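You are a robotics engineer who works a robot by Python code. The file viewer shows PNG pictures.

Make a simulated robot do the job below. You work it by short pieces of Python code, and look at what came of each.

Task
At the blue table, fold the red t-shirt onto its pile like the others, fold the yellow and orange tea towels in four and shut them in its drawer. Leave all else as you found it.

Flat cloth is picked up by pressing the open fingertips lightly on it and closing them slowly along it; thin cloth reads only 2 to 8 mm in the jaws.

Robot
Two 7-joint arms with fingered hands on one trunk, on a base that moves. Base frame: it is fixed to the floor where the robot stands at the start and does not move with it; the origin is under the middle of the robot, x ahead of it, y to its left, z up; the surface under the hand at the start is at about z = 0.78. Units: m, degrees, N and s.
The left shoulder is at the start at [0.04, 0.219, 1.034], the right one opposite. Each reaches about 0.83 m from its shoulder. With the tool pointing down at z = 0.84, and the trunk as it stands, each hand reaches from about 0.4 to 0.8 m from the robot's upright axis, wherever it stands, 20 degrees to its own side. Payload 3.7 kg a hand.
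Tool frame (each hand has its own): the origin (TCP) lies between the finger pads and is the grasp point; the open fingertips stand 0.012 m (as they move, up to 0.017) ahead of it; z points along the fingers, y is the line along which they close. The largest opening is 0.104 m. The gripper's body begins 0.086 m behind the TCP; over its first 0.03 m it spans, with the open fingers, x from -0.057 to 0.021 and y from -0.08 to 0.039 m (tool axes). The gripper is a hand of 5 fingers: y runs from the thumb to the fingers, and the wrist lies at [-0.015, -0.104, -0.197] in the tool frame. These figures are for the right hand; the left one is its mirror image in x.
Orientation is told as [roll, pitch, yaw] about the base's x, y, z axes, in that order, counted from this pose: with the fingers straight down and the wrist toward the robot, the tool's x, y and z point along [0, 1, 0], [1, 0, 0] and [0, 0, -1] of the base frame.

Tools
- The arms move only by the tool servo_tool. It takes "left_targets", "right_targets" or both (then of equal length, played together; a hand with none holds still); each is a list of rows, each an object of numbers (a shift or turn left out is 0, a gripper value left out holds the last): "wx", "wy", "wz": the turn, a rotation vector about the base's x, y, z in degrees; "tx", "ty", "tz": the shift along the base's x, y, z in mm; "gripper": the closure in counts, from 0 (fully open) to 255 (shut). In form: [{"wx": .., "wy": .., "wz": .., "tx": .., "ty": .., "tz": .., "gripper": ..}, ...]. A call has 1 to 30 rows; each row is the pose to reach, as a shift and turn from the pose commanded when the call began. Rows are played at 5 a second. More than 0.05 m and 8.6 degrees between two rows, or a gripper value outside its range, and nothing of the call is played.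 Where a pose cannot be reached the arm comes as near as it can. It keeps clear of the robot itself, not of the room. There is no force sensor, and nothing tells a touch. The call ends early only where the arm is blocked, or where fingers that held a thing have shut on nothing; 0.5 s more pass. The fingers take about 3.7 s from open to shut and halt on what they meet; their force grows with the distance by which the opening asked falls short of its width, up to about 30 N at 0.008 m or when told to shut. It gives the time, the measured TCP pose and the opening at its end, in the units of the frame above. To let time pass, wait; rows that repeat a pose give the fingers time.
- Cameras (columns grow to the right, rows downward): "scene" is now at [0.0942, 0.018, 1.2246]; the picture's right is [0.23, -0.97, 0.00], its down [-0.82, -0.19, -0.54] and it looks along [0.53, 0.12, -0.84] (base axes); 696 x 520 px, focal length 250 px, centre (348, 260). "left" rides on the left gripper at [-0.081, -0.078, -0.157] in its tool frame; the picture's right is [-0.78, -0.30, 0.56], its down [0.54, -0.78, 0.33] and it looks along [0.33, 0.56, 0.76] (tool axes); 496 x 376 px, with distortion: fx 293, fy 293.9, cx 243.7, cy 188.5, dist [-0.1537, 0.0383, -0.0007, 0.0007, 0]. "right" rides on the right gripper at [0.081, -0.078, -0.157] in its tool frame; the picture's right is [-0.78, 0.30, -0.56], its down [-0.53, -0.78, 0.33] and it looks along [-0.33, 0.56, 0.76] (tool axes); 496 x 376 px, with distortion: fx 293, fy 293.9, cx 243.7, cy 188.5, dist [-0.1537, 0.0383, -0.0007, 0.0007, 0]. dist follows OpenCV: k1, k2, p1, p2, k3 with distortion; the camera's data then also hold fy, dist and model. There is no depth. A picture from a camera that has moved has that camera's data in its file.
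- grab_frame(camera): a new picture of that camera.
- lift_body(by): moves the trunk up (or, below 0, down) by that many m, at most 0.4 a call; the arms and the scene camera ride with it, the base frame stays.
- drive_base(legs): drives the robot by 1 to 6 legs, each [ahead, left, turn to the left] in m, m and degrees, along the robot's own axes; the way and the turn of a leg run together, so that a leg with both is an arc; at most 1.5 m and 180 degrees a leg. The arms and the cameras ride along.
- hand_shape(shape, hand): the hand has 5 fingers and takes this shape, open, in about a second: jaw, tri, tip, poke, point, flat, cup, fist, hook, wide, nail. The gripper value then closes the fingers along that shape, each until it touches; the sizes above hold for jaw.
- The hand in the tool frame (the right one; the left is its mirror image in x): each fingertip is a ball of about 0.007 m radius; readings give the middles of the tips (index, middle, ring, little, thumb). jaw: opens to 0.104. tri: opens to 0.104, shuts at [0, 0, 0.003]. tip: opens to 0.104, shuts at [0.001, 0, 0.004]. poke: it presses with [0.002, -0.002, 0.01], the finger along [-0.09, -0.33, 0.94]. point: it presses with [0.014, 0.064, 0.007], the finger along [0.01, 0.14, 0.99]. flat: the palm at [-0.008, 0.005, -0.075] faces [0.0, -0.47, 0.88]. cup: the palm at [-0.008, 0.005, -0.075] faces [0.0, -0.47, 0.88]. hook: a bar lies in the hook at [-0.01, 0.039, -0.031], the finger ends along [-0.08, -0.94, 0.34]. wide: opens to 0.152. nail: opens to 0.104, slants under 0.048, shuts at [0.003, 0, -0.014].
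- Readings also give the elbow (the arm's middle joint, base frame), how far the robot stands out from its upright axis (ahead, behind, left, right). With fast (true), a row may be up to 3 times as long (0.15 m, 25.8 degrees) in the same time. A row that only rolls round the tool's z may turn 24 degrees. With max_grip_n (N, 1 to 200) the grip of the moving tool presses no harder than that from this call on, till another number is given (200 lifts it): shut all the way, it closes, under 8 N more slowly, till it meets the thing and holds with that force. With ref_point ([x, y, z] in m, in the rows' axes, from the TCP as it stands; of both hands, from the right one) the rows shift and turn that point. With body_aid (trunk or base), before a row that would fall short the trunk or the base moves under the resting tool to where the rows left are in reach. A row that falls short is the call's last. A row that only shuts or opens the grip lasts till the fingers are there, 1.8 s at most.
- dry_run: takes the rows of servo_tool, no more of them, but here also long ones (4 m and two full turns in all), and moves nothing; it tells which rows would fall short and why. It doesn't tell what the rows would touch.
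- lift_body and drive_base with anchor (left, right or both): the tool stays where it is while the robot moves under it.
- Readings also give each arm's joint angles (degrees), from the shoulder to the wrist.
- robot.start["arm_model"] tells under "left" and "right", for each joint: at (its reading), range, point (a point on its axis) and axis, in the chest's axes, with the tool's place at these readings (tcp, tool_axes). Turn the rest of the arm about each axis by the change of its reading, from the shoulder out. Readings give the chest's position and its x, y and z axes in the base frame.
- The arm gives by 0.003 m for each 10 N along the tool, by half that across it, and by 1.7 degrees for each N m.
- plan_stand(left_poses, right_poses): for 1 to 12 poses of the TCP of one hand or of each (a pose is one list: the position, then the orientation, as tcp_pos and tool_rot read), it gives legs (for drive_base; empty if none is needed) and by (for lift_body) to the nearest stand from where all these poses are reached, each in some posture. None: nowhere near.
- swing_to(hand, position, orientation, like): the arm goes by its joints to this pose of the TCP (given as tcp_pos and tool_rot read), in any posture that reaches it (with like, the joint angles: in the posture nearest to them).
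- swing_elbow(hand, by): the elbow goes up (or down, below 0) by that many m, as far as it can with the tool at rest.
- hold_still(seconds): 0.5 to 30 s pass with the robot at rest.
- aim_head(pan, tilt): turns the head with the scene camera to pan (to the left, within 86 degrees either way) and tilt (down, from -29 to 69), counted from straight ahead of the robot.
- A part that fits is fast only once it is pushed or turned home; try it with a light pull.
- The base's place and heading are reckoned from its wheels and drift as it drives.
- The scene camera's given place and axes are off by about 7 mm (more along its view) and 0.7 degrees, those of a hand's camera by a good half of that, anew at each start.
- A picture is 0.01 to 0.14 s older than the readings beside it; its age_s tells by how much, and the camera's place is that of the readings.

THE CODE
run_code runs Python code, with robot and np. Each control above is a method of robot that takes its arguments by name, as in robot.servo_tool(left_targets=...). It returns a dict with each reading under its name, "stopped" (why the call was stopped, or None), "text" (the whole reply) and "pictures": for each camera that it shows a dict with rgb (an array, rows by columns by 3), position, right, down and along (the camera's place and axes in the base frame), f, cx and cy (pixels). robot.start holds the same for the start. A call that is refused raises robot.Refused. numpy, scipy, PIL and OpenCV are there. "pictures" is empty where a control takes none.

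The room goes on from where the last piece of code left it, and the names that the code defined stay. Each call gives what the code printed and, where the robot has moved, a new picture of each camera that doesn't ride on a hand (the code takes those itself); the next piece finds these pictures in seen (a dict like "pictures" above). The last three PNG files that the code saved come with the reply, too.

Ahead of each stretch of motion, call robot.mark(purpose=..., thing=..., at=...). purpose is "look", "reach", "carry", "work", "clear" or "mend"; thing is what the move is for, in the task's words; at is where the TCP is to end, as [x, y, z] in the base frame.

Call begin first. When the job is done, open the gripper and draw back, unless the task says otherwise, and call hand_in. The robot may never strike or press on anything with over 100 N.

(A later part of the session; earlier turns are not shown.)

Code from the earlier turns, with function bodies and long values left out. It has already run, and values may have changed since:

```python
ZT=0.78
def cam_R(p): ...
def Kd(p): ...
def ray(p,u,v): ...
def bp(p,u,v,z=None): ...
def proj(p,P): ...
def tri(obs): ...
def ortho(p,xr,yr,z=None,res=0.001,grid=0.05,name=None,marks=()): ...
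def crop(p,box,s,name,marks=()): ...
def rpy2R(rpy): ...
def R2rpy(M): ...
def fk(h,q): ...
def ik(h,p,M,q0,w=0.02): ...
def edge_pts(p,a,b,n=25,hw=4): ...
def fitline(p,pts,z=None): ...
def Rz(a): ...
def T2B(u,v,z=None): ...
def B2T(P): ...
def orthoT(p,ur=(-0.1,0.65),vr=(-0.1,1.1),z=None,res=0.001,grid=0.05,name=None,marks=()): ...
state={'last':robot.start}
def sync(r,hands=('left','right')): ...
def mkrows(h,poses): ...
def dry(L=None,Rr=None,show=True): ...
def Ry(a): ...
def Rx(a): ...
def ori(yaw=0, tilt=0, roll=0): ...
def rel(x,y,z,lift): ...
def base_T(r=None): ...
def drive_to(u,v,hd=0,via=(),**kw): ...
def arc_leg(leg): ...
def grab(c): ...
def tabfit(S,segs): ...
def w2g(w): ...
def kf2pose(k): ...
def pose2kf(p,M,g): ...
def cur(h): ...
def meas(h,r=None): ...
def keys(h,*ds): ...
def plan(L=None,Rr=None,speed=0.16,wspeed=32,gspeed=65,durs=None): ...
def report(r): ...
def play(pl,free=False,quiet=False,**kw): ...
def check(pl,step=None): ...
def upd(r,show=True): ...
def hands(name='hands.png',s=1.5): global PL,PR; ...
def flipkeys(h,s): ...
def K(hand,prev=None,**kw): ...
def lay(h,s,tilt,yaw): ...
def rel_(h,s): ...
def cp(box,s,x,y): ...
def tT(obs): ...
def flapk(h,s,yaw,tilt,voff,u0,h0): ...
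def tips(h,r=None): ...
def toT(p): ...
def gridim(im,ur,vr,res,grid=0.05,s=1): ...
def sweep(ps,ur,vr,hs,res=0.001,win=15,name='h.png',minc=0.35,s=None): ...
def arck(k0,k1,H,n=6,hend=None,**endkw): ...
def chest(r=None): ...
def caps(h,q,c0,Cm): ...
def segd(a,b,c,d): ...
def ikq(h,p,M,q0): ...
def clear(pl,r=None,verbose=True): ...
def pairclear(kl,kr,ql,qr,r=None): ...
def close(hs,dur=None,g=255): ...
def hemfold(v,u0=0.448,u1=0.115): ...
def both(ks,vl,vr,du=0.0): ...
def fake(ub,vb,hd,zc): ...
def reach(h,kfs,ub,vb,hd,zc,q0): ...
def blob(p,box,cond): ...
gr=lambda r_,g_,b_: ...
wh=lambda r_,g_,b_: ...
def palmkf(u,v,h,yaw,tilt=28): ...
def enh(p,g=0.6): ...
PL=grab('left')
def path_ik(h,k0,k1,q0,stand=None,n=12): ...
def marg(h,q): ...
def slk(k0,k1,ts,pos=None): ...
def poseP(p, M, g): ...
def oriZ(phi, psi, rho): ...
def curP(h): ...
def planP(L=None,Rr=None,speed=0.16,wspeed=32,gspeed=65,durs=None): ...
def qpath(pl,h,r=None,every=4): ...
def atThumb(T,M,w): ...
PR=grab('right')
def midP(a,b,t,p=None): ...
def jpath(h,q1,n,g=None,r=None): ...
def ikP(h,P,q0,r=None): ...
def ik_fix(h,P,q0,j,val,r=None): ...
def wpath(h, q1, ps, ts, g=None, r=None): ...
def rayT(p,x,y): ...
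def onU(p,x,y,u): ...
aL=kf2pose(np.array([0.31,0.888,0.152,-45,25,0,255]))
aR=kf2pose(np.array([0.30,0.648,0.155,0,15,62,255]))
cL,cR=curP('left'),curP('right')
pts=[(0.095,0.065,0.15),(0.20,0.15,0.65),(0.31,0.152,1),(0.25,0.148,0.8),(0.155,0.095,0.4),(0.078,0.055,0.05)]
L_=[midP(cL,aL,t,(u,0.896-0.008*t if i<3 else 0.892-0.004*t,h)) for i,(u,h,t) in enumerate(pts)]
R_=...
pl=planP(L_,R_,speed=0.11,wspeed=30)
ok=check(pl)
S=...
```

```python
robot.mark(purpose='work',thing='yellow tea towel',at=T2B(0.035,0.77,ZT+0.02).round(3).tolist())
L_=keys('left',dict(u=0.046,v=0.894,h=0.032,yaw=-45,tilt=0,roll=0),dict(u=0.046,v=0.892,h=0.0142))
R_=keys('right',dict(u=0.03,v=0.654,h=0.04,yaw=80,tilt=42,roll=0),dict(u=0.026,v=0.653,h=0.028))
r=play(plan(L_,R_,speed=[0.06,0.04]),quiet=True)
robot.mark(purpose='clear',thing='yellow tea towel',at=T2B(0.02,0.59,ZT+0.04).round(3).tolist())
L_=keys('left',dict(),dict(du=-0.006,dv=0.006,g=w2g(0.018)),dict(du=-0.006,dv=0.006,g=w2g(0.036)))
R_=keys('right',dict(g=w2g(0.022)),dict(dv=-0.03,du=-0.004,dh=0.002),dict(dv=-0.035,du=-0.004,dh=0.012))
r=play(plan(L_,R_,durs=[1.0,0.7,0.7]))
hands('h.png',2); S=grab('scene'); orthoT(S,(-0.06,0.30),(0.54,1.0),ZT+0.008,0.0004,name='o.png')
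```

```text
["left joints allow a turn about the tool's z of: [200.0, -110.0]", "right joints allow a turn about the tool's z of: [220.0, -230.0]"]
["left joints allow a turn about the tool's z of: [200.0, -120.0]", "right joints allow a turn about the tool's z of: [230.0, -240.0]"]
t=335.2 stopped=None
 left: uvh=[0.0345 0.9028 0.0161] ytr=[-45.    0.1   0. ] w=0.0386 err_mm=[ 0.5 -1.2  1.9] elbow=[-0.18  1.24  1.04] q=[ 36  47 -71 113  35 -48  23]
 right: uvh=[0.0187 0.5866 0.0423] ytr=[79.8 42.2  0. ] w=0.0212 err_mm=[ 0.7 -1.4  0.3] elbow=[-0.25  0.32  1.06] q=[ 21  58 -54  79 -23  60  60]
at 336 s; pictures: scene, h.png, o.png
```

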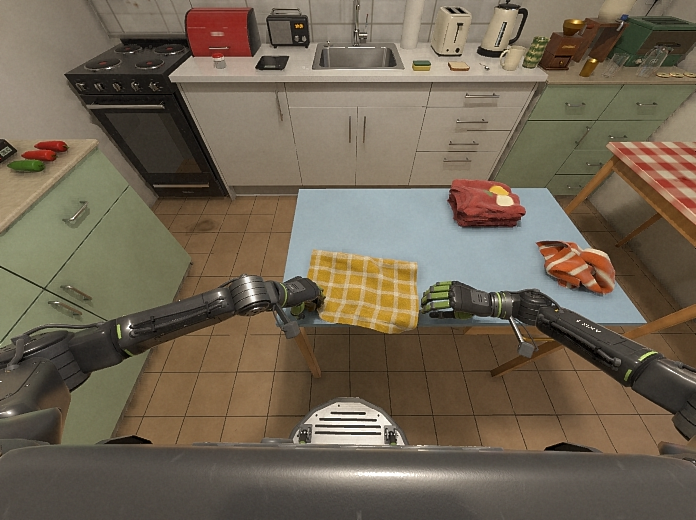

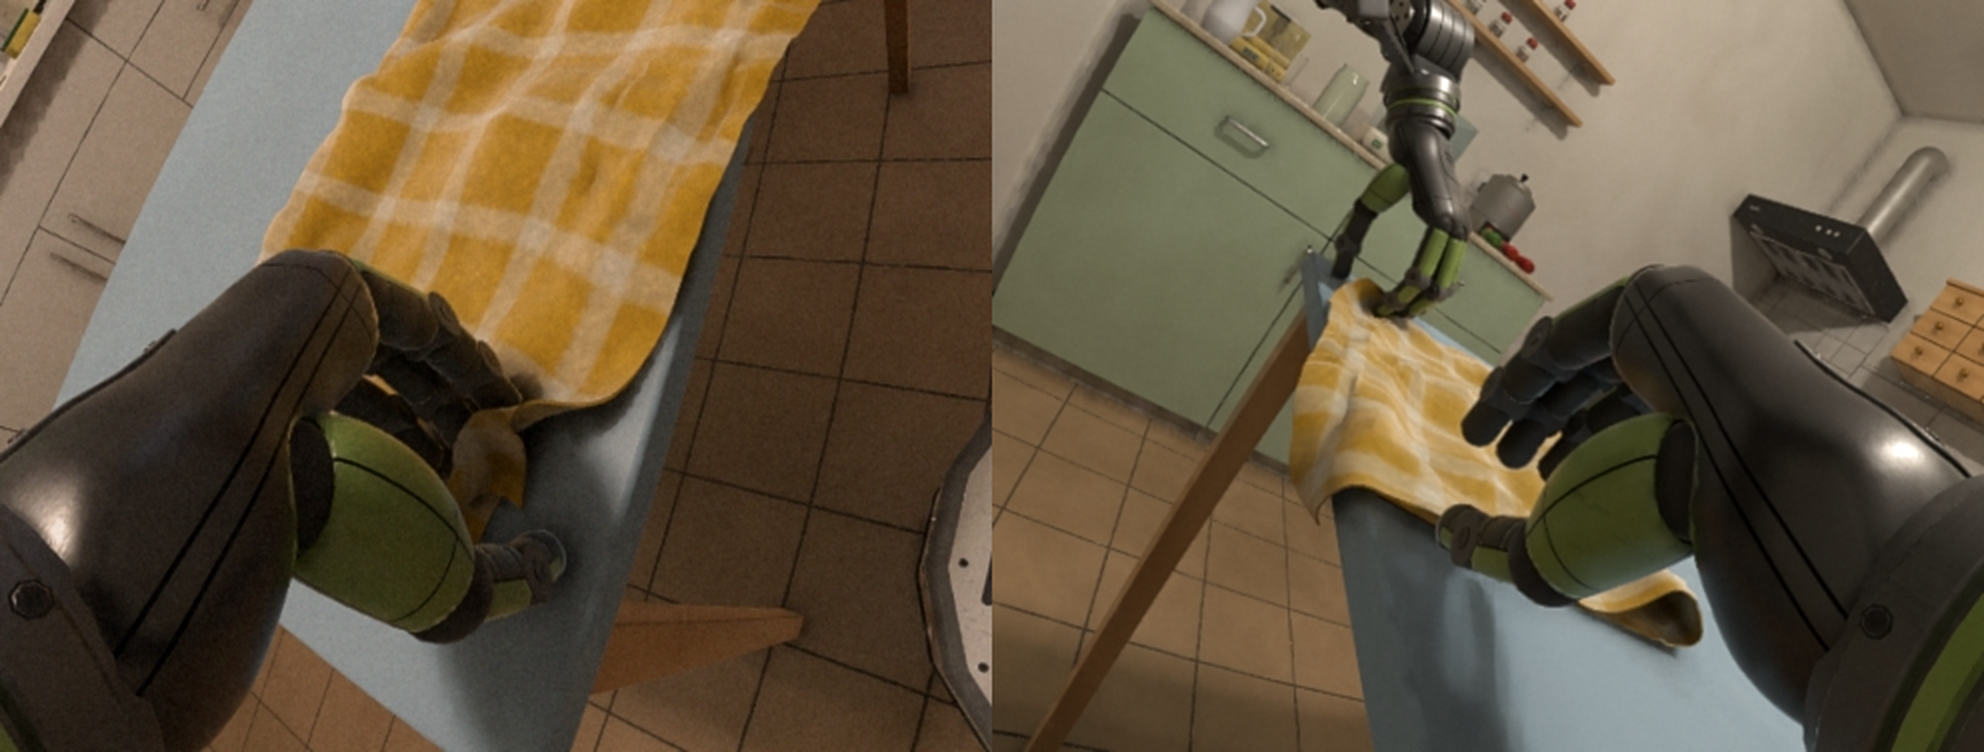

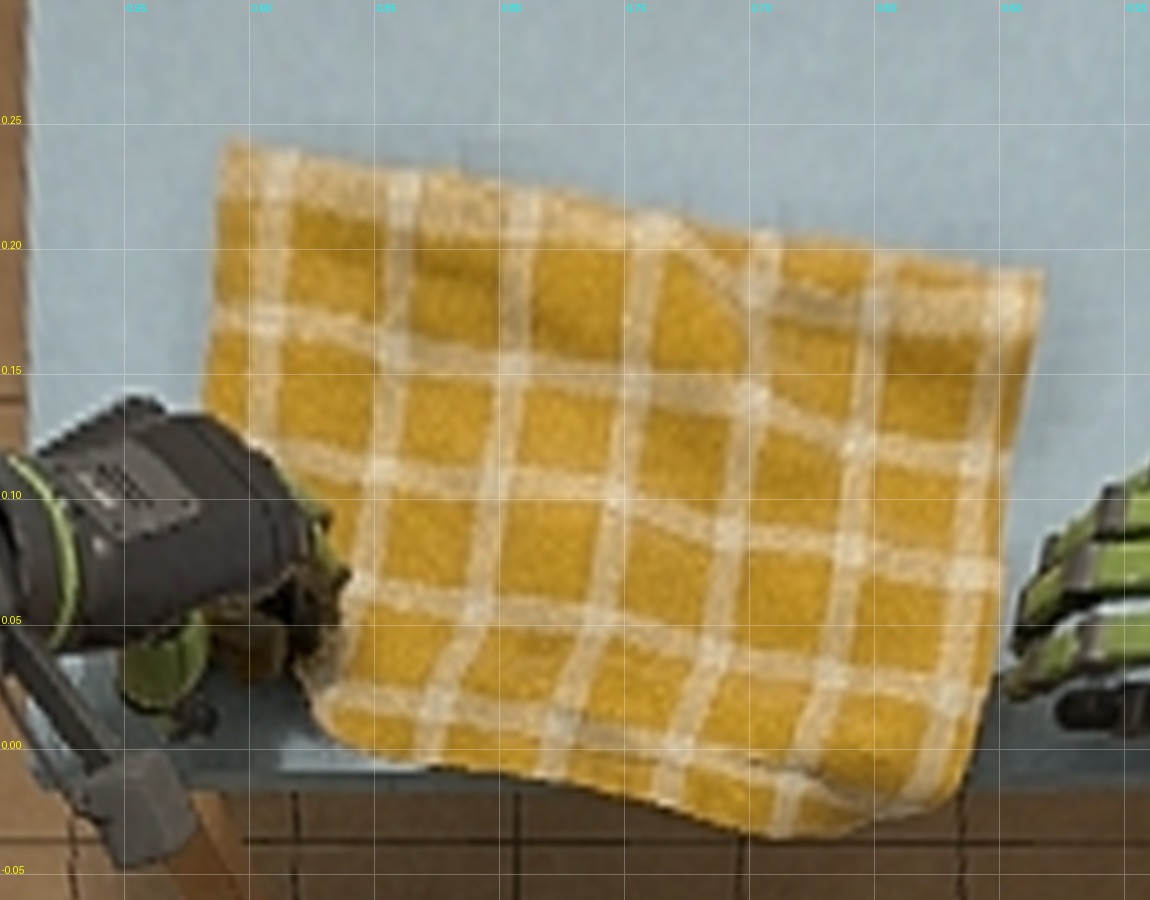

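```python
crop(enh(PR,0.6),(130,120,380,340),5,'c1.png')
crop(enh(PL,0.55),(190,150,340,320),6,'c2.png')
orthoT(enh(PR,0.6),(-0.06,0.26),(0.54,0.8),ZT+0.002,0.0004,name='o.png')
```

```text
at 336 s; pictures: c1.png, c2.png, o.png
```

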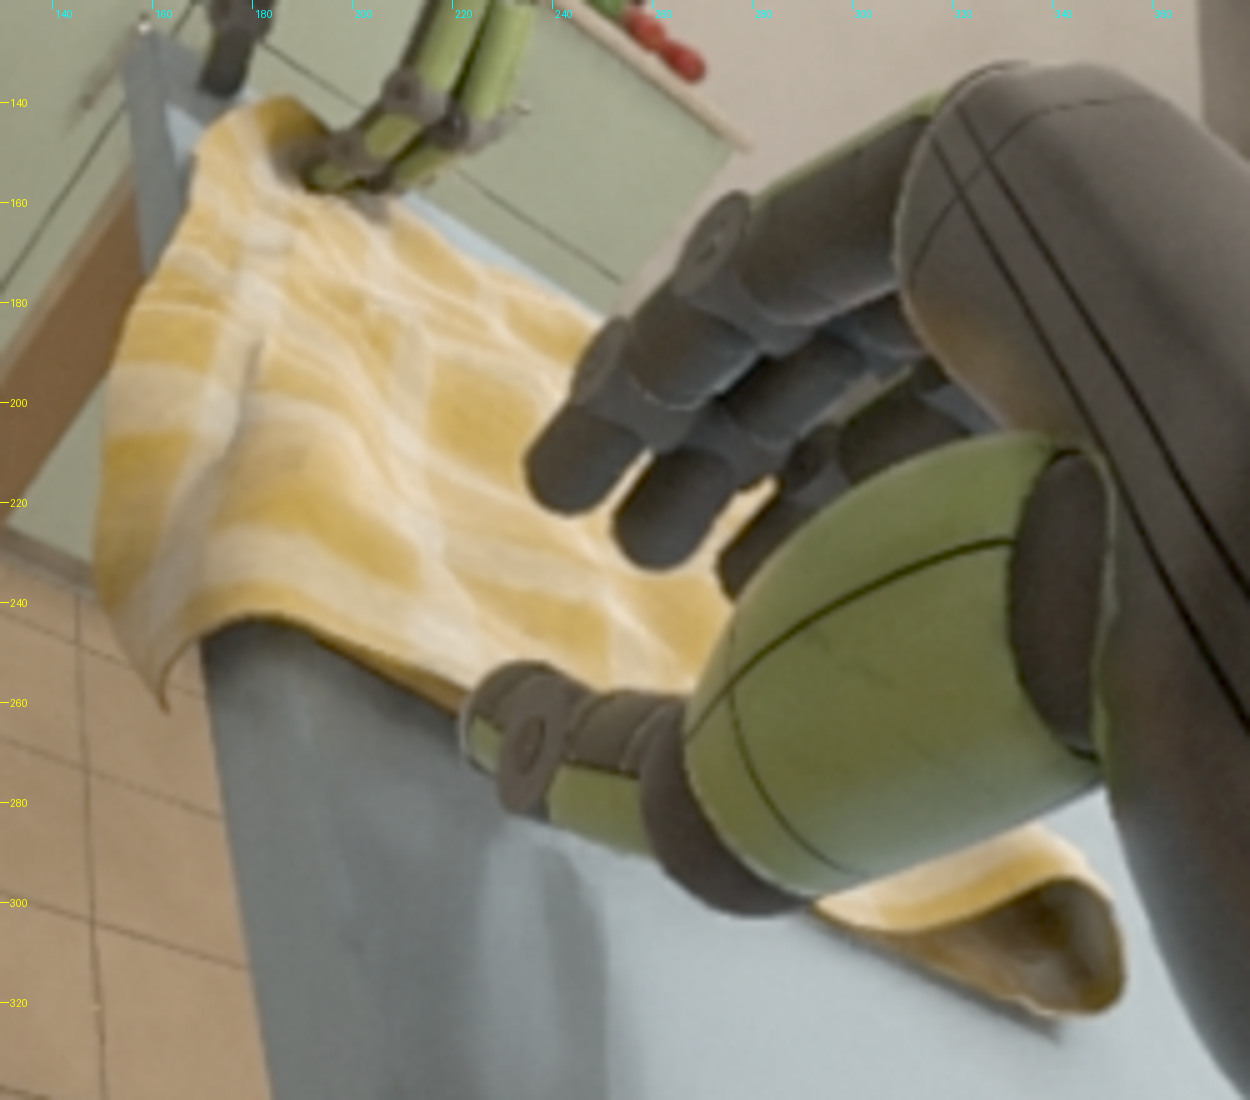

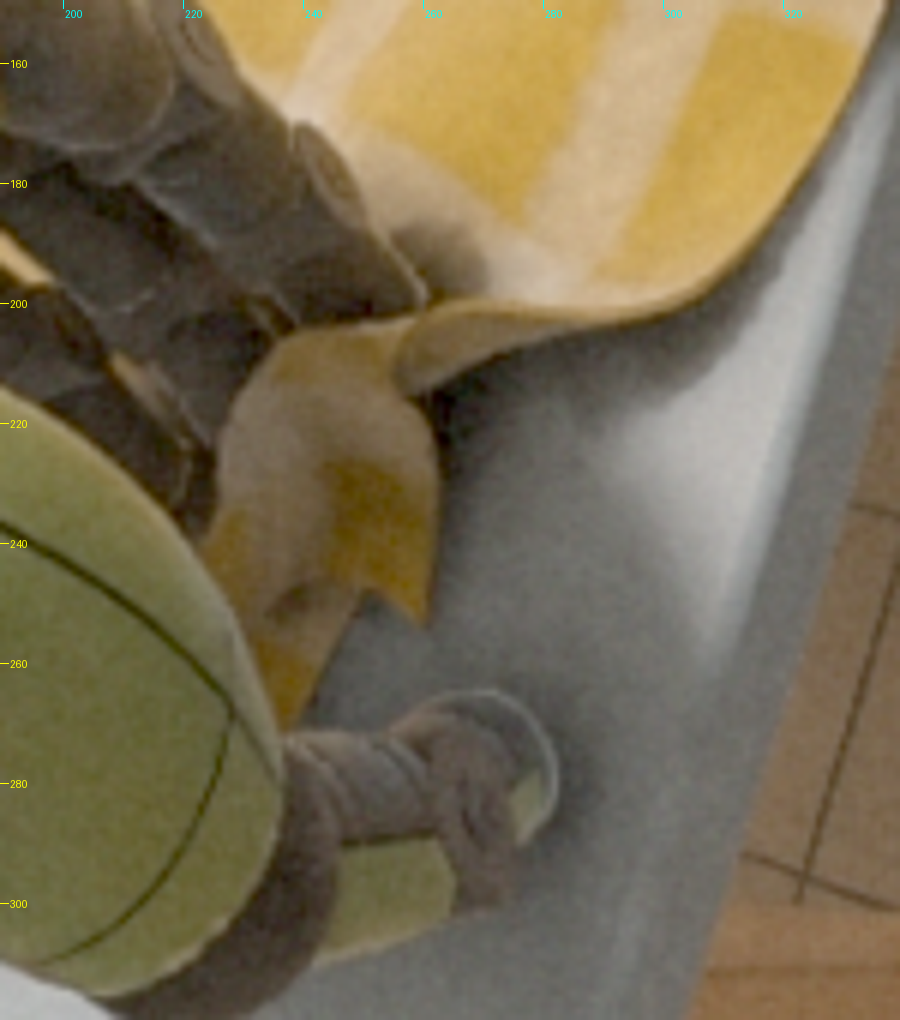

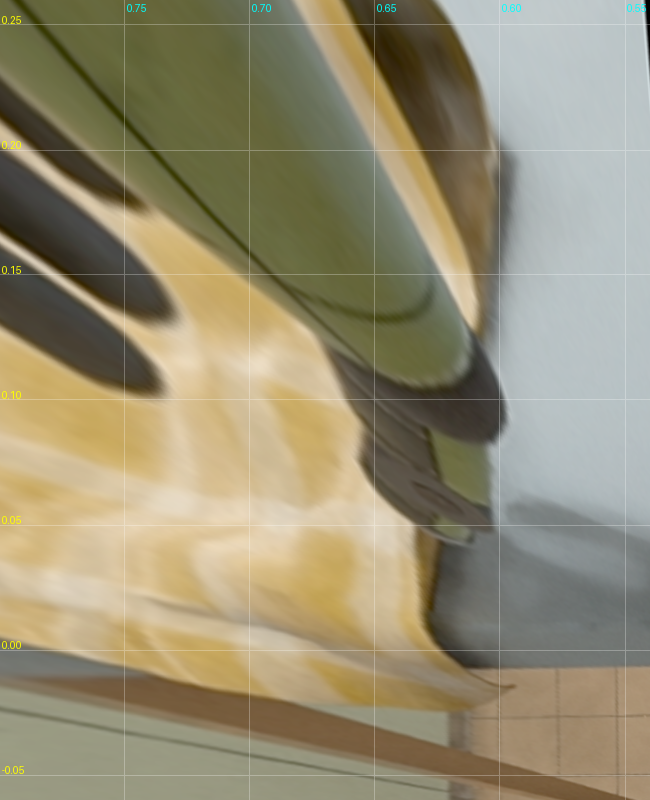

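```python
for n,a,b in [('edge s6',(390,332.5),(150,203)),('s6t1',(391.5,326),(175,197)),('side',(416,321),(190,243))]:
    print(n,tT([(S,*a),(PR,*b)]))
crop(enh(S,0.7),(370,295,430,340),14,'c1.png')
for x,y in [(170,250),(177,300),(183,338),(160,176)]: print('table edge',B2T(bp(PR,x,y,ZT)).round(4))
r=state['last']
for yaw,t in [(15,60),(30,60),(30,72),(45,60),(45,75)]:
    k=np.array([-0.03,0.645,0.0,yaw,t,0,130])
    pl=planP(None,[midP(curP('right'),kf2pose(k),0.5,(-0.04,0.60,0.04)),kf2pose(k)]); print(yaw,t); check(pl); clear(pl); qpath(pl,'right',every=99)
```

```text
edge s6 (array([-0.0218,  0.684 , -0.0076]), array([0.0053, 0.0053]))
s6t1 (array([-0.0088,  0.6805,  0.01  ]), array([0.0072, 0.0072]))
side (array([0.0007, 0.6149, 0.0108]), array([0.0037, 0.0037]))
table edge [-0.0053  0.6144  0.78  ]
table edge [-0.0053  0.566   0.78  ]
table edge [-0.0052  0.5391  0.78  ]
table edge [-0.0067  0.7452  0.78  ]
15 60
11 rows (step 1 ): ['every row is in reach']
arm-arm (np.float64(0.22), (10, 'Lfingers', 'Rfingers')) table (np.float64(0.048), (0, 'Rwrist')) ikerr 0.0001
right 10 [-32.  17. -16.  95.  13.  38.  -7.] 0.0 [-0.47  0.49  0.96]
30 60
9 rows (step 1 ): ['every row is in reach']
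arm-arm (np.float64(0.22), (8, 'Lfingers', 'Rfingers')) table (np.float64(0.048), (0, 'Rwrist')) ikerr 0.0001
right 8 [-26.  31. -24.  92.  11.  41.   5.] 0.0 [-0.43  0.42  0.97]
30 72
10 rows (step 1 ): ['every row is in reach']
arm-arm (np.float64(0.225), (9, 'Lfingers', 'Rfingers')) table (np.float64(0.045), (0, 'Rwrist')) ikerr 0.0
right 9 [-20.  27. -28.  79.  11.  60.   4.] 0.0 [-0.4   0.44  0.95]
45 60
7 rows (step 1 ): ['every row is in reach']
arm-arm (np.float64(0.219), (6, 'Lfingers', 'Rfingers')) table (np.float64(0.036), (6, 'Rpalm')) ikerr 0.0001
right 6 [-16.  41. -34.  87.   6.  47.  17.] 0.0 [-0.37  0.38  0.98]
45 75
8 rows (step 1 ): ['every row is in reach']
arm-arm (np.float64(0.225), (7, 'Lfingers', 'Rfingers')) table (np.float64(0.034), (7, 'Rpalm')) ikerr 0.0
right 7 [-10.  33. -36.  69.   6.  71.  16.] 0.0 [-0.35  0.42  0.95]
at 336 s; pictures: scene, c1.png
```

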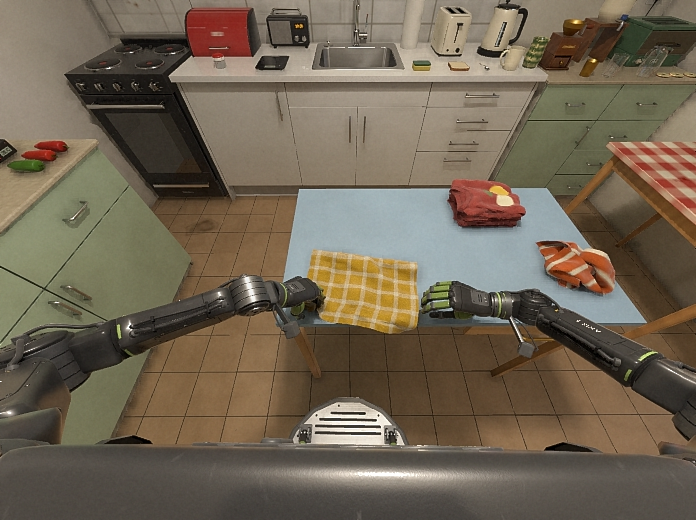

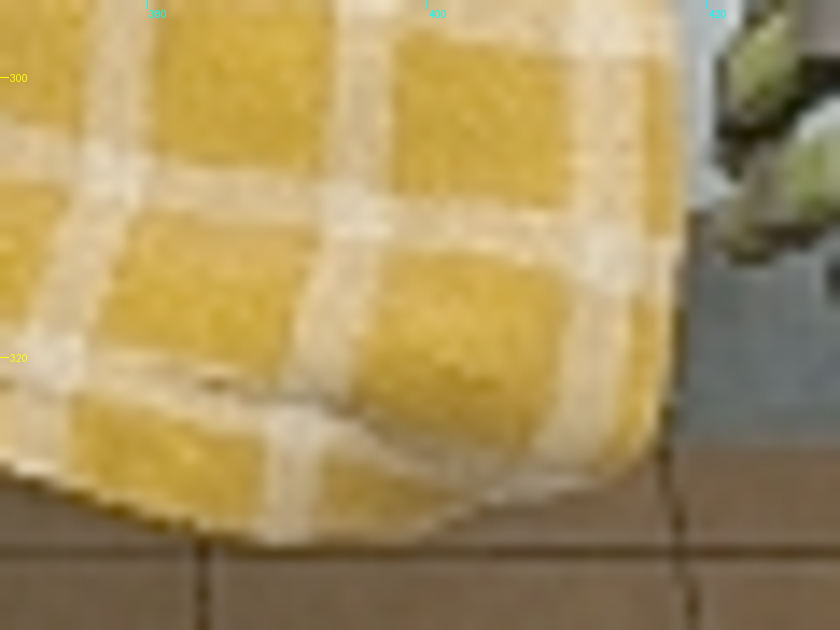

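```python
robot.mark(purpose='mend',thing='yellow tea towel',at=T2B(-0.012,0.652,ZT+0.0).round(3).tolist())
Me=ori(25,72,0); w=0.064
W=[midP(curP('right'),atThumb((-0.06,0.62,-0.04),Me,w),0.45,(-0.035,0.575,0.035)),atThumb((-0.06,0.62,-0.047),Me,w),atThumb((-0.02,0.645,-0.052),Me,w),atThumb((0.012,0.654,-0.047),Me,w)]
pl=planP(None,W,speed=[0.12,0.1,0.07,0.05]); ok=check(pl); clear(pl)
r=play(pl,free=True); print(tips('right').round(3))
PR=grab('right'); crop(enh(PR,0.6),(100,120,380,376),4,'c1.png')
```

```text
17 rows (step 1 ): ['every row is in reach']
arm-arm (np.float64(0.199), (16, 'Lfingers', 'Rfingers')) table (np.float64(0.003), (16, 'Rpalm')) ikerr 0.0002
["right joints allow a turn about the tool's z of: [80.0, -120.0]"]
t=340.1 stopped=None
 left: uvh=[0.0342 0.9043 0.0162] ytr=[-44.9   0.1   0. ] w=0.0351 err_mm=[0.2 0.3 2. ] elbow=[-0.18  1.24  1.04] q=[ 36  47 -71 113  35 -48  23]
 right: uvh=[ 0.0216  0.6573 -0.0101] ytr=[24.7 71.9  0.1] w=0.0638 err_mm=[ 0.4 -1.  -0.8] elbow=[-0.37  0.47  0.93] q=[-14  21 -28  73  13  58   2]
[[ 0.032  0.669  0.026]
 [ 0.041  0.654  0.025]
 [ 0.044  0.637  0.027]
 [ 0.041  0.619  0.033]
 [ 0.014  0.653 -0.048]]
at 340 s; pictures: scene, c1.png
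```

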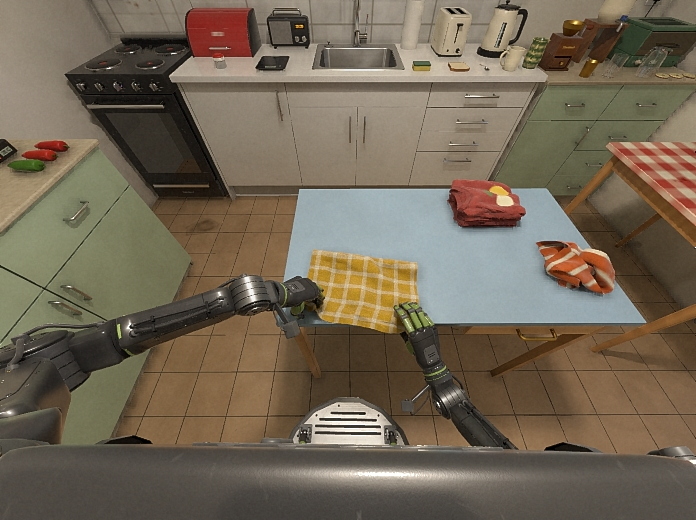

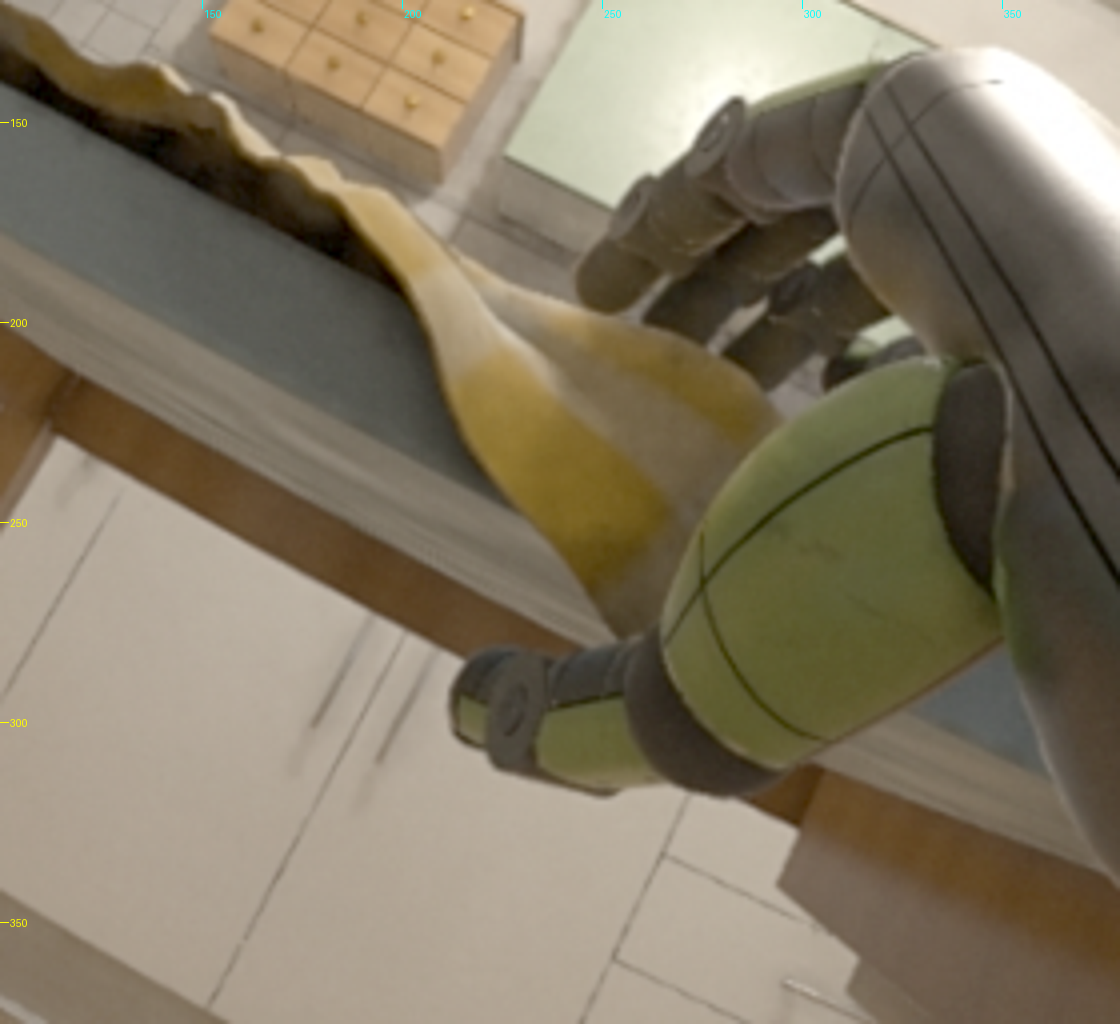

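```python
for x,y in [(150,168),(185,187),(130,208),(200,248),(215,228),(254,278)]: print((x,y),onU(PR,x,y,-0.005),onU(PR,x,y,-0.02))
W=[atThumb((-0.005,0.654,-0.042),Me,w),atThumb((-0.017,0.653,-0.028),Me,w),atThumb((-0.018,0.652,-0.008),Me,w)]
pl=planP(None,W,speed=0.04); r=play(pl); print(tips('right').round(3))
PR=grab('right'); crop(enh(PR,0.6),(100,120,380,376),4,'c1.png'); S=grab('scene'); crop(enh(S,0.7),(370,285,440,350),12,'c2.png')
```

```text
(150, 168) [-0.005  0.726  0.001] [-0.02   0.72  -0.002]
(185, 187) [-0.005  0.701  0.001] [-0.02   0.697 -0.002]
(130, 208) [-0.005  0.723 -0.025] [-0.02   0.717 -0.026]
(200, 248) [-0.005  0.676 -0.026] [-0.02   0.675 -0.027]
(215, 228) [-0.005  0.674 -0.012] [-0.02   0.673 -0.014]
(254, 278) [-0.005  0.642 -0.027] [-0.02   0.644 -0.027]
["right joints allow a turn about the tool's z of: [80.0, -110.0]"]
t=342.1 stopped=None
 left: uvh=[0.0336 0.9041 0.0153] ytr=[-44.9  -0.    0. ] w=0.0380 err_mm=[-0.4  0.1  1.1] elbow=[-0.18  1.24  1.04] q=[ 36  47 -71 113  35 -48  23]
 right: uvh=[-0.0088  0.6563  0.0298] ytr=[24.8 71.8 -0. ] w=0.0638 err_mm=[-0.   0.   0.1] elbow=[-0.42  0.45  0.95] q=[-22  25 -25  88  14  52  -1]
[[ 0.002  0.668  0.066]
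 [ 0.011  0.653  0.065]
 [ 0.014  0.636  0.067]
 [ 0.01   0.618  0.073]
 [-0.016  0.652 -0.008]]
at 342 s; pictures: scene, c1.png, c2.png
```

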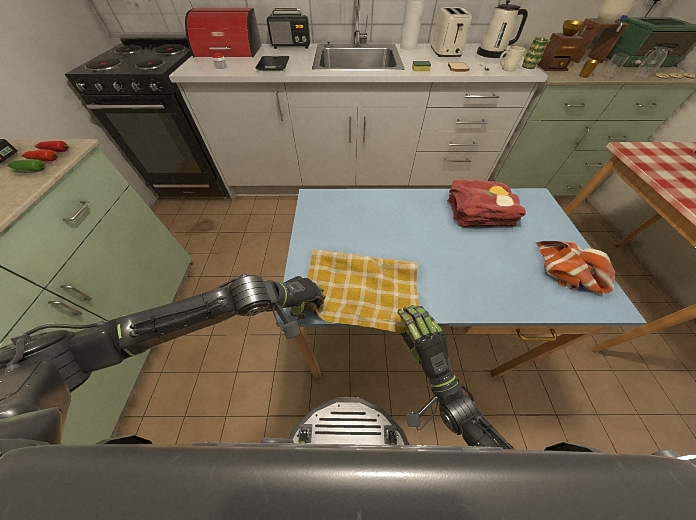

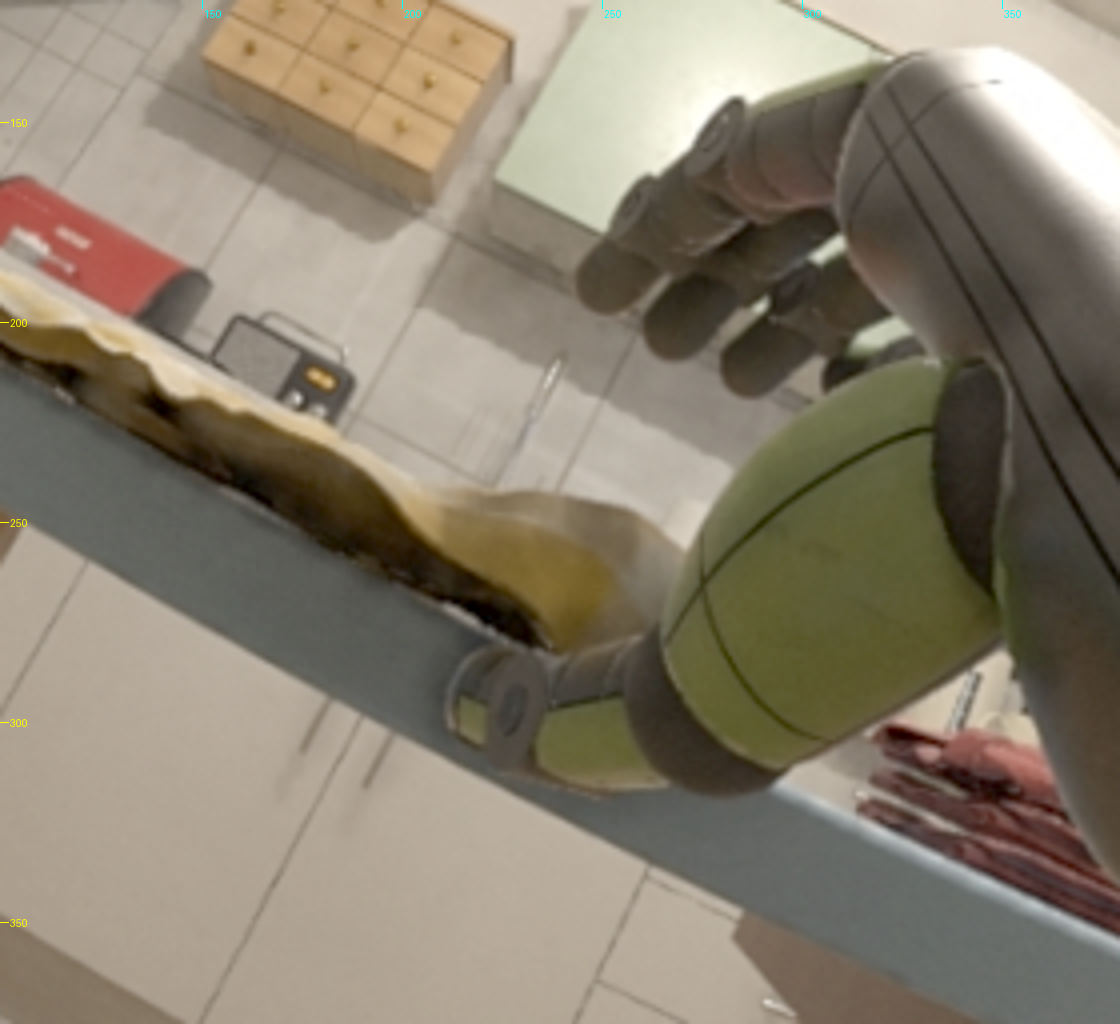

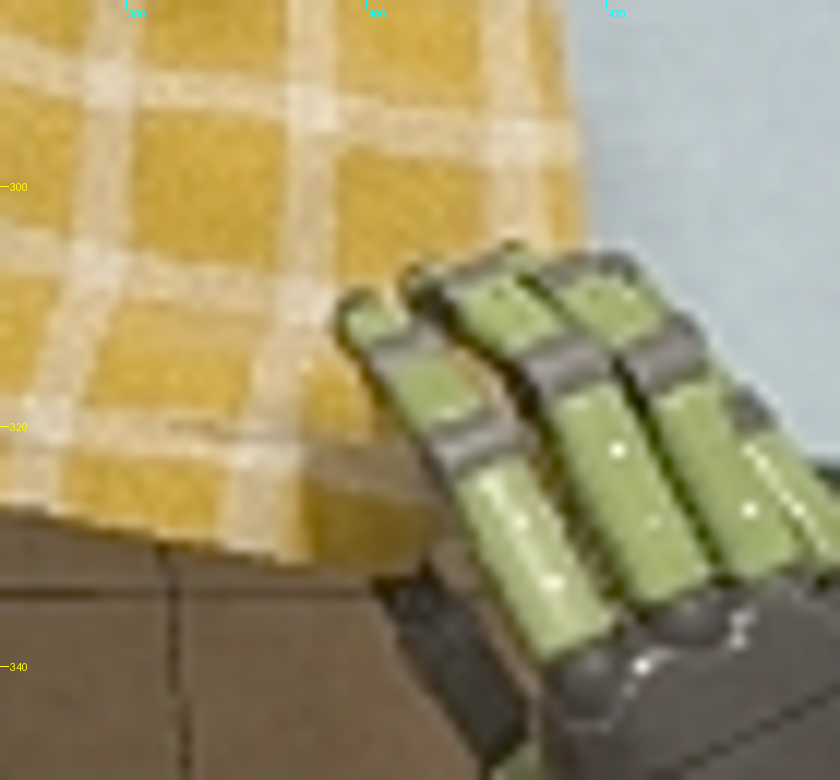

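```python
WR=[atThumb((-0.017,0.652,-0.004),Me,0.035),atThumb((-0.018,0.652,-0.003),Me,0.0),atThumb((-0.018,0.652,-0.003),Me,0.0)]
WL=keys('left',dict(du=0.004,dv=-0.004,h=0.0135,g=w2g(0.02)),dict(du=0.005,dv=-0.005,g=255),dict())
r=play(planP(WL,WR,durs=[1.2,1.5,0.3]))
for h in ('left','right'): print(h,np.round(np.array(r[h+'_fingertips'])[[0,1,2,4]]*1000,1).tolist())
hands('h.png',2)
```

```text
["left joints allow a turn about the tool's z of: [200.0, -110.0]", "right joints allow a turn about the tool's z of: [90.0, -110.0]"]
t=345.6 stopped=None
 left: uvh=[0.0427 0.8955 0.0153] ytr=[-44.9  -0.    0. ] w=0.0055 err_mm=[-0.3  0.5  1.8] elbow=[-0.17  1.23  1.04] q=[ 37  45 -71 111  36 -49  23]
 right: uvh=[-0.0183  0.6521  0.0048] ytr=[24.8 71.9 -0. ] w=0.0000 err_mm=[-0.5 -0.   0.5] elbow=[-0.41  0.46  0.94] q=[-21  24 -26  81  13  57   0]
left [[-11.3, 11.0, 4.4], [10.9, 6.8, 1.8], [27.9, 7.2, -0.1], [-3.4, 1.0, -0.9]]
right [[6.5, 1.4, 4.2], [-11.0, 1.4, 3.6], [-28.0, 0.6, 0.5], [0.3, -8.8, 5.0]]
at 346 s; pictures: scene, h.png
```

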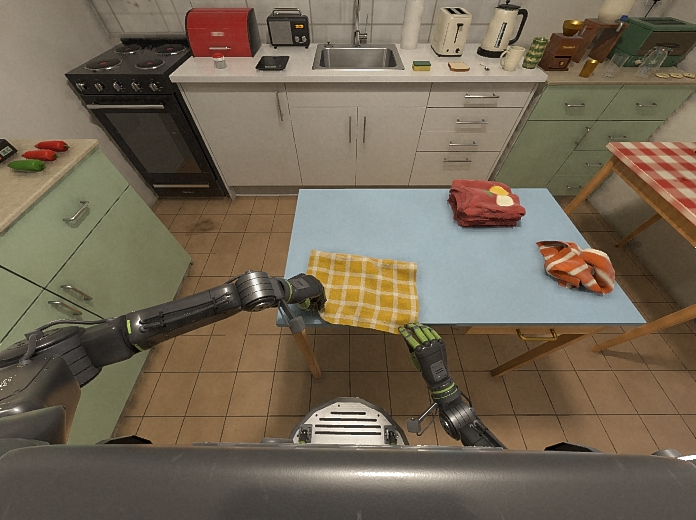

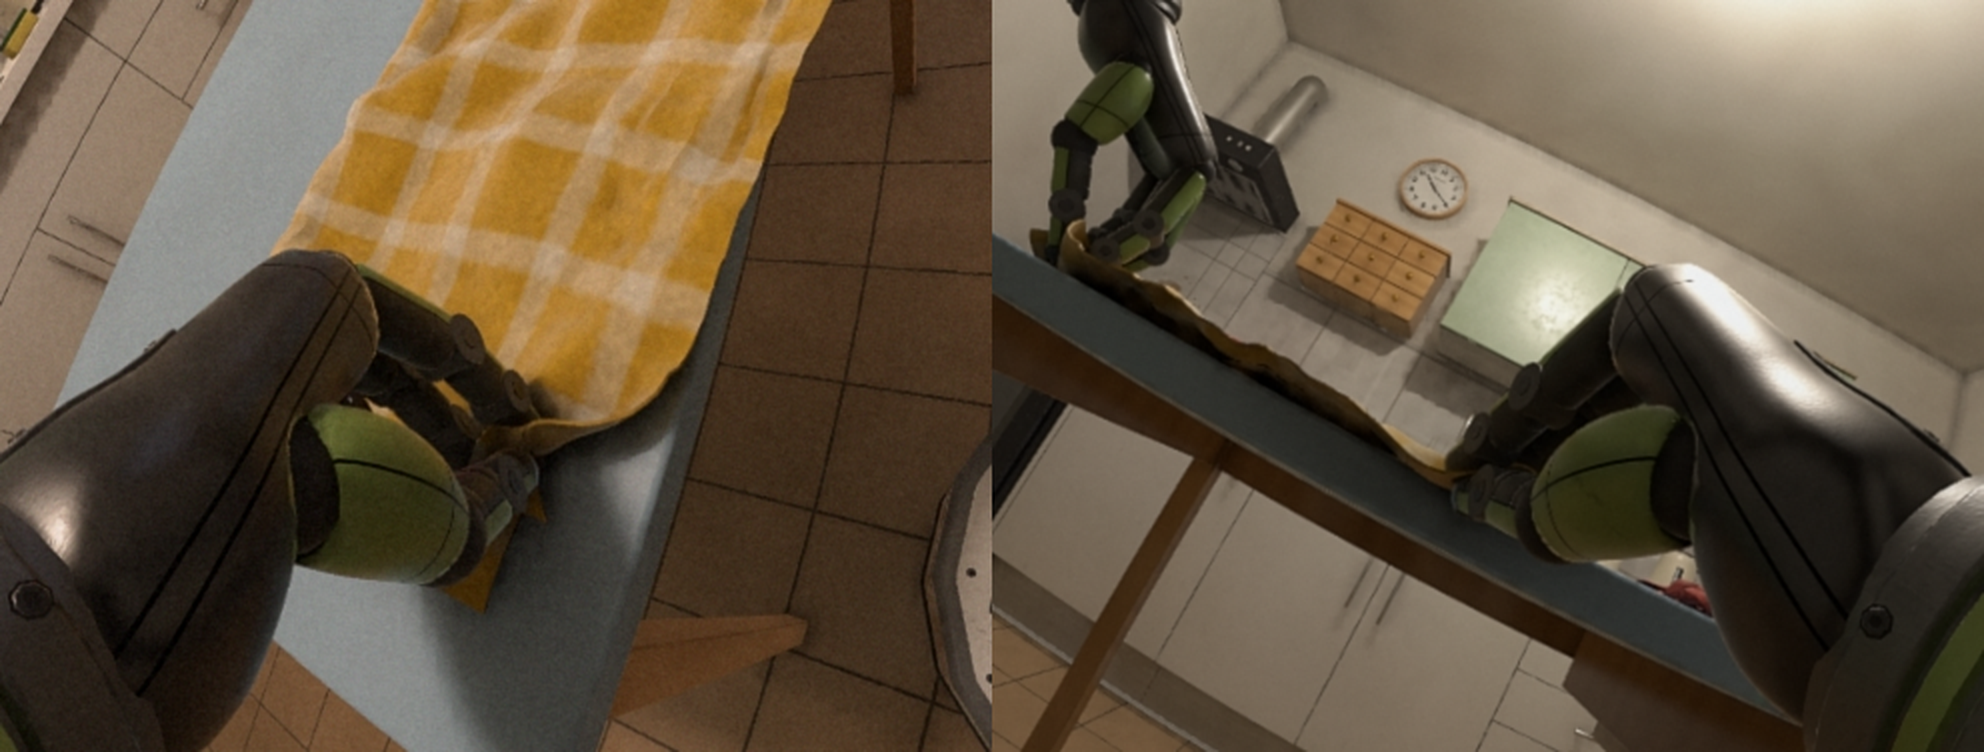

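```python
r=state['last']; ub,vb,hb=base_T()
for zc in (1.223,1.12,1.06):
    print('chest',zc)
    kl=[cur('left')]+[np.array(k) for k in [(0.1,0.885,0.10,-48,10,0,255),(0.27,0.862,0.16,-50,20,0,255),(0.42,0.842,0.055,-45,30,0,255)]]
    kr=[cur('right')]+[np.array(k) for k in [(0.05,0.645,0.10,25,50,0,255),(0.235,0.622,0.16,22,25,0,255),(0.395,0.601,0.055,18,15,0,255)]]
    for h,ks in (('left',kl),('right',kr)):
        for q,e,el in reach(h,ks,ub,vb,hb,zc,r[h+'_joint angles']): print('  ',h,q.round(0),round(e,4),el.round(2))
```

```text
chest 1.223
   left [ 37.  45. -71. 111.  36. -48.  23.] 0.0 [-0.17  1.23  1.04]
   left [ 46.  47. -67. 111.  48. -43.  15.] 0.0002 [-0.15  1.24  1.07]
   left [ 62.  31. -68.  74.  84. -34. -21.] 0.0 [-0.07  1.16  1.1 ]
   left [  62.   -6.  -29.    2.  114.  -35. -103.] 0.092 [-0.03  0.97  1.09]
   right [-21.  24. -26.  81.  13.  57.   0.] 0.0 [-0.41  0.46  0.94]
   right [-23.  30. -14. 118.  23.   0.  -2.] 0.0 [-0.41  0.42  0.96]
   right [ 26.  27. -20. 100.  33. -51.   3.] 0.0 [-0.18  0.44  0.97]
   right [ 63.   6. -35.  13.  67. -26. -40.] 0.0104 [-0.03  0.55  1.09]
chest 1.12
   left [ 46.  49. -66. 123.  46. -61.  25.] 0.0 [-0.15  1.24  0.97]
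   left [ 55.  49. -60. 119.  58. -57.  17.] 0.0003 [-0.13  1.24  1.  ]
   left [ 67.  31. -58.  79.  78. -49. -13.] 0.0 [-0.06  1.17  1.02]
   left [ 72.  -4. -34.   2. 106. -39. -87.] 0.0411 [-0.01  0.98  1.04]
   right [-31.  30. -20. 108.  18.  41.  -3.] 0.0 [-0.45  0.43  0.87]
   right [-21.  28.  -5. 136.  27. -21.  -2.] 0.0 [-0.4   0.43  0.85]
   right [ 35.  26. -16. 106.  35. -68.   4.] 0.0 [-0.14  0.45  0.9 ]
   right [ 61.  11. -23.  38.  40. -46. -19.] 0.0003 [-0.04  0.52  0.99]
chest 1.06
   left [ 53.  49. -63. 127.  54. -69.  27.] 0.0 [-0.14  1.24  0.94]
   left [ 61.  48. -56. 120.  65. -64.  18.] 0.0 [-0.12  1.24  0.96]
   left [ 72.  30. -54.  79.  78. -56. -11.] 0.0 [-0.05  1.16  0.98]
   left [ 78.  -3. -36.   2. 102. -41. -78.] 0.0219 [-0.01  0.99  1.01]
   right [-35.  31. -15. 121.  20.  31.  -5.] 0.0 [-0.46  0.42  0.83]
   right [-15.  26.  -1. 144.  30. -36.   1.] 0.0017 [-0.38  0.44  0.78]
   right [ 44.  26. -15. 106.  38. -77.   7.] 0.0 [-0.11  0.45  0.87]
   right [ 64.  12. -23.  44.  38. -54. -14.] 0.0001 [-0.03  0.52  0.94]
at 346 s; pictures: none, as the robot has not moved
```

```python
robot.mark(purpose='mend',thing='yellow tea towel',at=T2B(0.40,0.72,ZT+0.11).round(3).tolist())
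L_=[np.array(k) for k in [(0.05,0.894,0.045,-46,3,0,255),(0.125,0.884,0.135,-48,12,0,255)]]
R_=[np.array(k) for k in [(-0.008,0.651,0.042,25,66,0,255),(0.075,0.641,0.135,24,42,0,255)]]
pl=plan(L_,R_,speed=[0.07,0.11]); ok=check(pl); clear(pl)
r=play(pl,free=True); S=grab('scene'); crop(enh(S,0.7),(270,220,450,345),6,'c1.png')
for h in ('left','right'): print(h,np.round(np.array(r[h+'_fingertips'])[[0,1,2,4]]*1000,1).tolist())
```

```text
9 rows (step 1 ): ['every row is in reach']
arm-arm (np.float64(0.197), (8, 'Lfingers', 'Rfingers')) table (np.float64(0.046), (0, 'Rpalm')) ikerr 0.0002
["left joints allow a turn about the tool's z of: [180.0, -100.0]", "right joints allow a turn about the tool's z of: [30.0, -40.0]"]
t=348.7 stopped=None
 left: uvh=[0.1248 0.8838 0.1361] ytr=[-48.   12.    0.1] w=0.0029 err_mm=[-0.2 -0.2  1.1] elbow=[-0.14  1.24  1.08] q=[ 51  47 -66 110  54 -44  13]
 right: uvh=[0.0752 0.6414 0.1356] ytr=[24.  42.2  0.1] w=0.0000 err_mm=[0.2 0.4 0.6] elbow=[-0.38  0.43  0.95] q=[-16  29 -10 126  24 -23   1]
left [[-13.4, 8.5, 3.6], [11.8, 7.0, 2.2], [28.8, 5.2, -0.2], [-2.6, 1.7, -0.6]]
right [[7.4, 1.4, 4.2], [-11.8, 0.1, 3.8], [-28.0, 0.6, 0.5], [-1.0, -5.2, 3.2]]
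at 349 s; pictures: scene, c1.png
```

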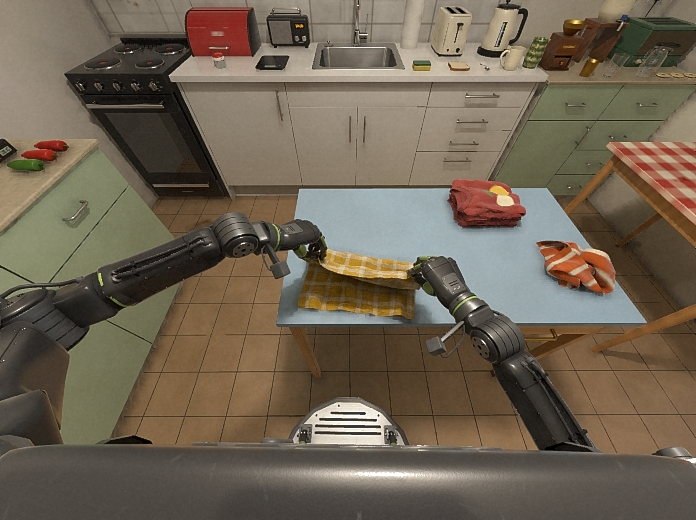

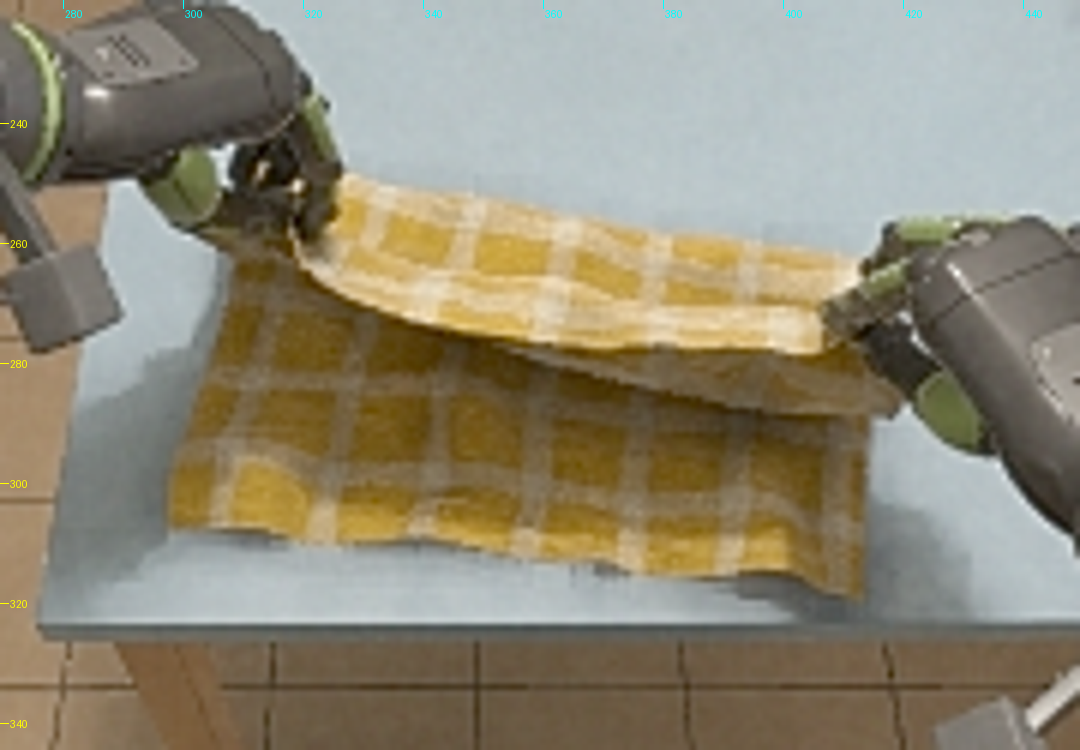

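```python
L_=[np.array(k) for k in [(0.22,0.87,0.165,-50,18,0,255),(0.31,0.848,0.115,-47,25,0,255)]]
R_=[np.array(k) for k in [(0.20,0.627,0.17,22,25,0,255),(0.305,0.606,0.115,18,12,0,255)]]
pl=plan(L_,R_,speed=0.11); ok=check(pl); clear(pl)
if ok:
    r=play(pl,free=True,quiet=True)
    r=robot.drive_base(legs=[[0.11,0,0]]); upd(r)
    S=grab('scene'); orthoT(S,(-0.03,0.5),(0.5,1.0),ZT+0.003,0.0005,name='o.png'); hands('h.png',2)
```

```text
12 rows (step 1 ): ['every row is in reach']
arm-arm (np.float64(0.183), (11, 'Lcam', 'Rcam')) table (np.float64(0.145), (11, 'Lpalm')) ikerr 0.0001
["left joints allow a turn about the tool's z of: [30.0, 0.0]", "right joints allow a turn about the tool's z of: [110.0, -60.0]"]
t=354.0 stopped=None
 left: uvh=[0.4193 0.8479 0.1136] ytr=[-47.   25.    0.2] w=0.0026 err_mm=[0. 0. 0.] elbow=[0.04 1.12 1.06] q=[ 56  22 -60  59  88 -29 -38]
 right: uvh=[0.4136 0.6056 0.114 ] ytr=[18.3 12.   0. ] w=0.0000 err_mm=[0. 0. 0.] elbow=[-0.    0.48  1.01] q=[ 41  19 -23  72  33 -56  -4]
 base [-0.254  0.797 -0.2  ] chest z 1.2234
at 354 s; pictures: scene, o.png, h.png
```

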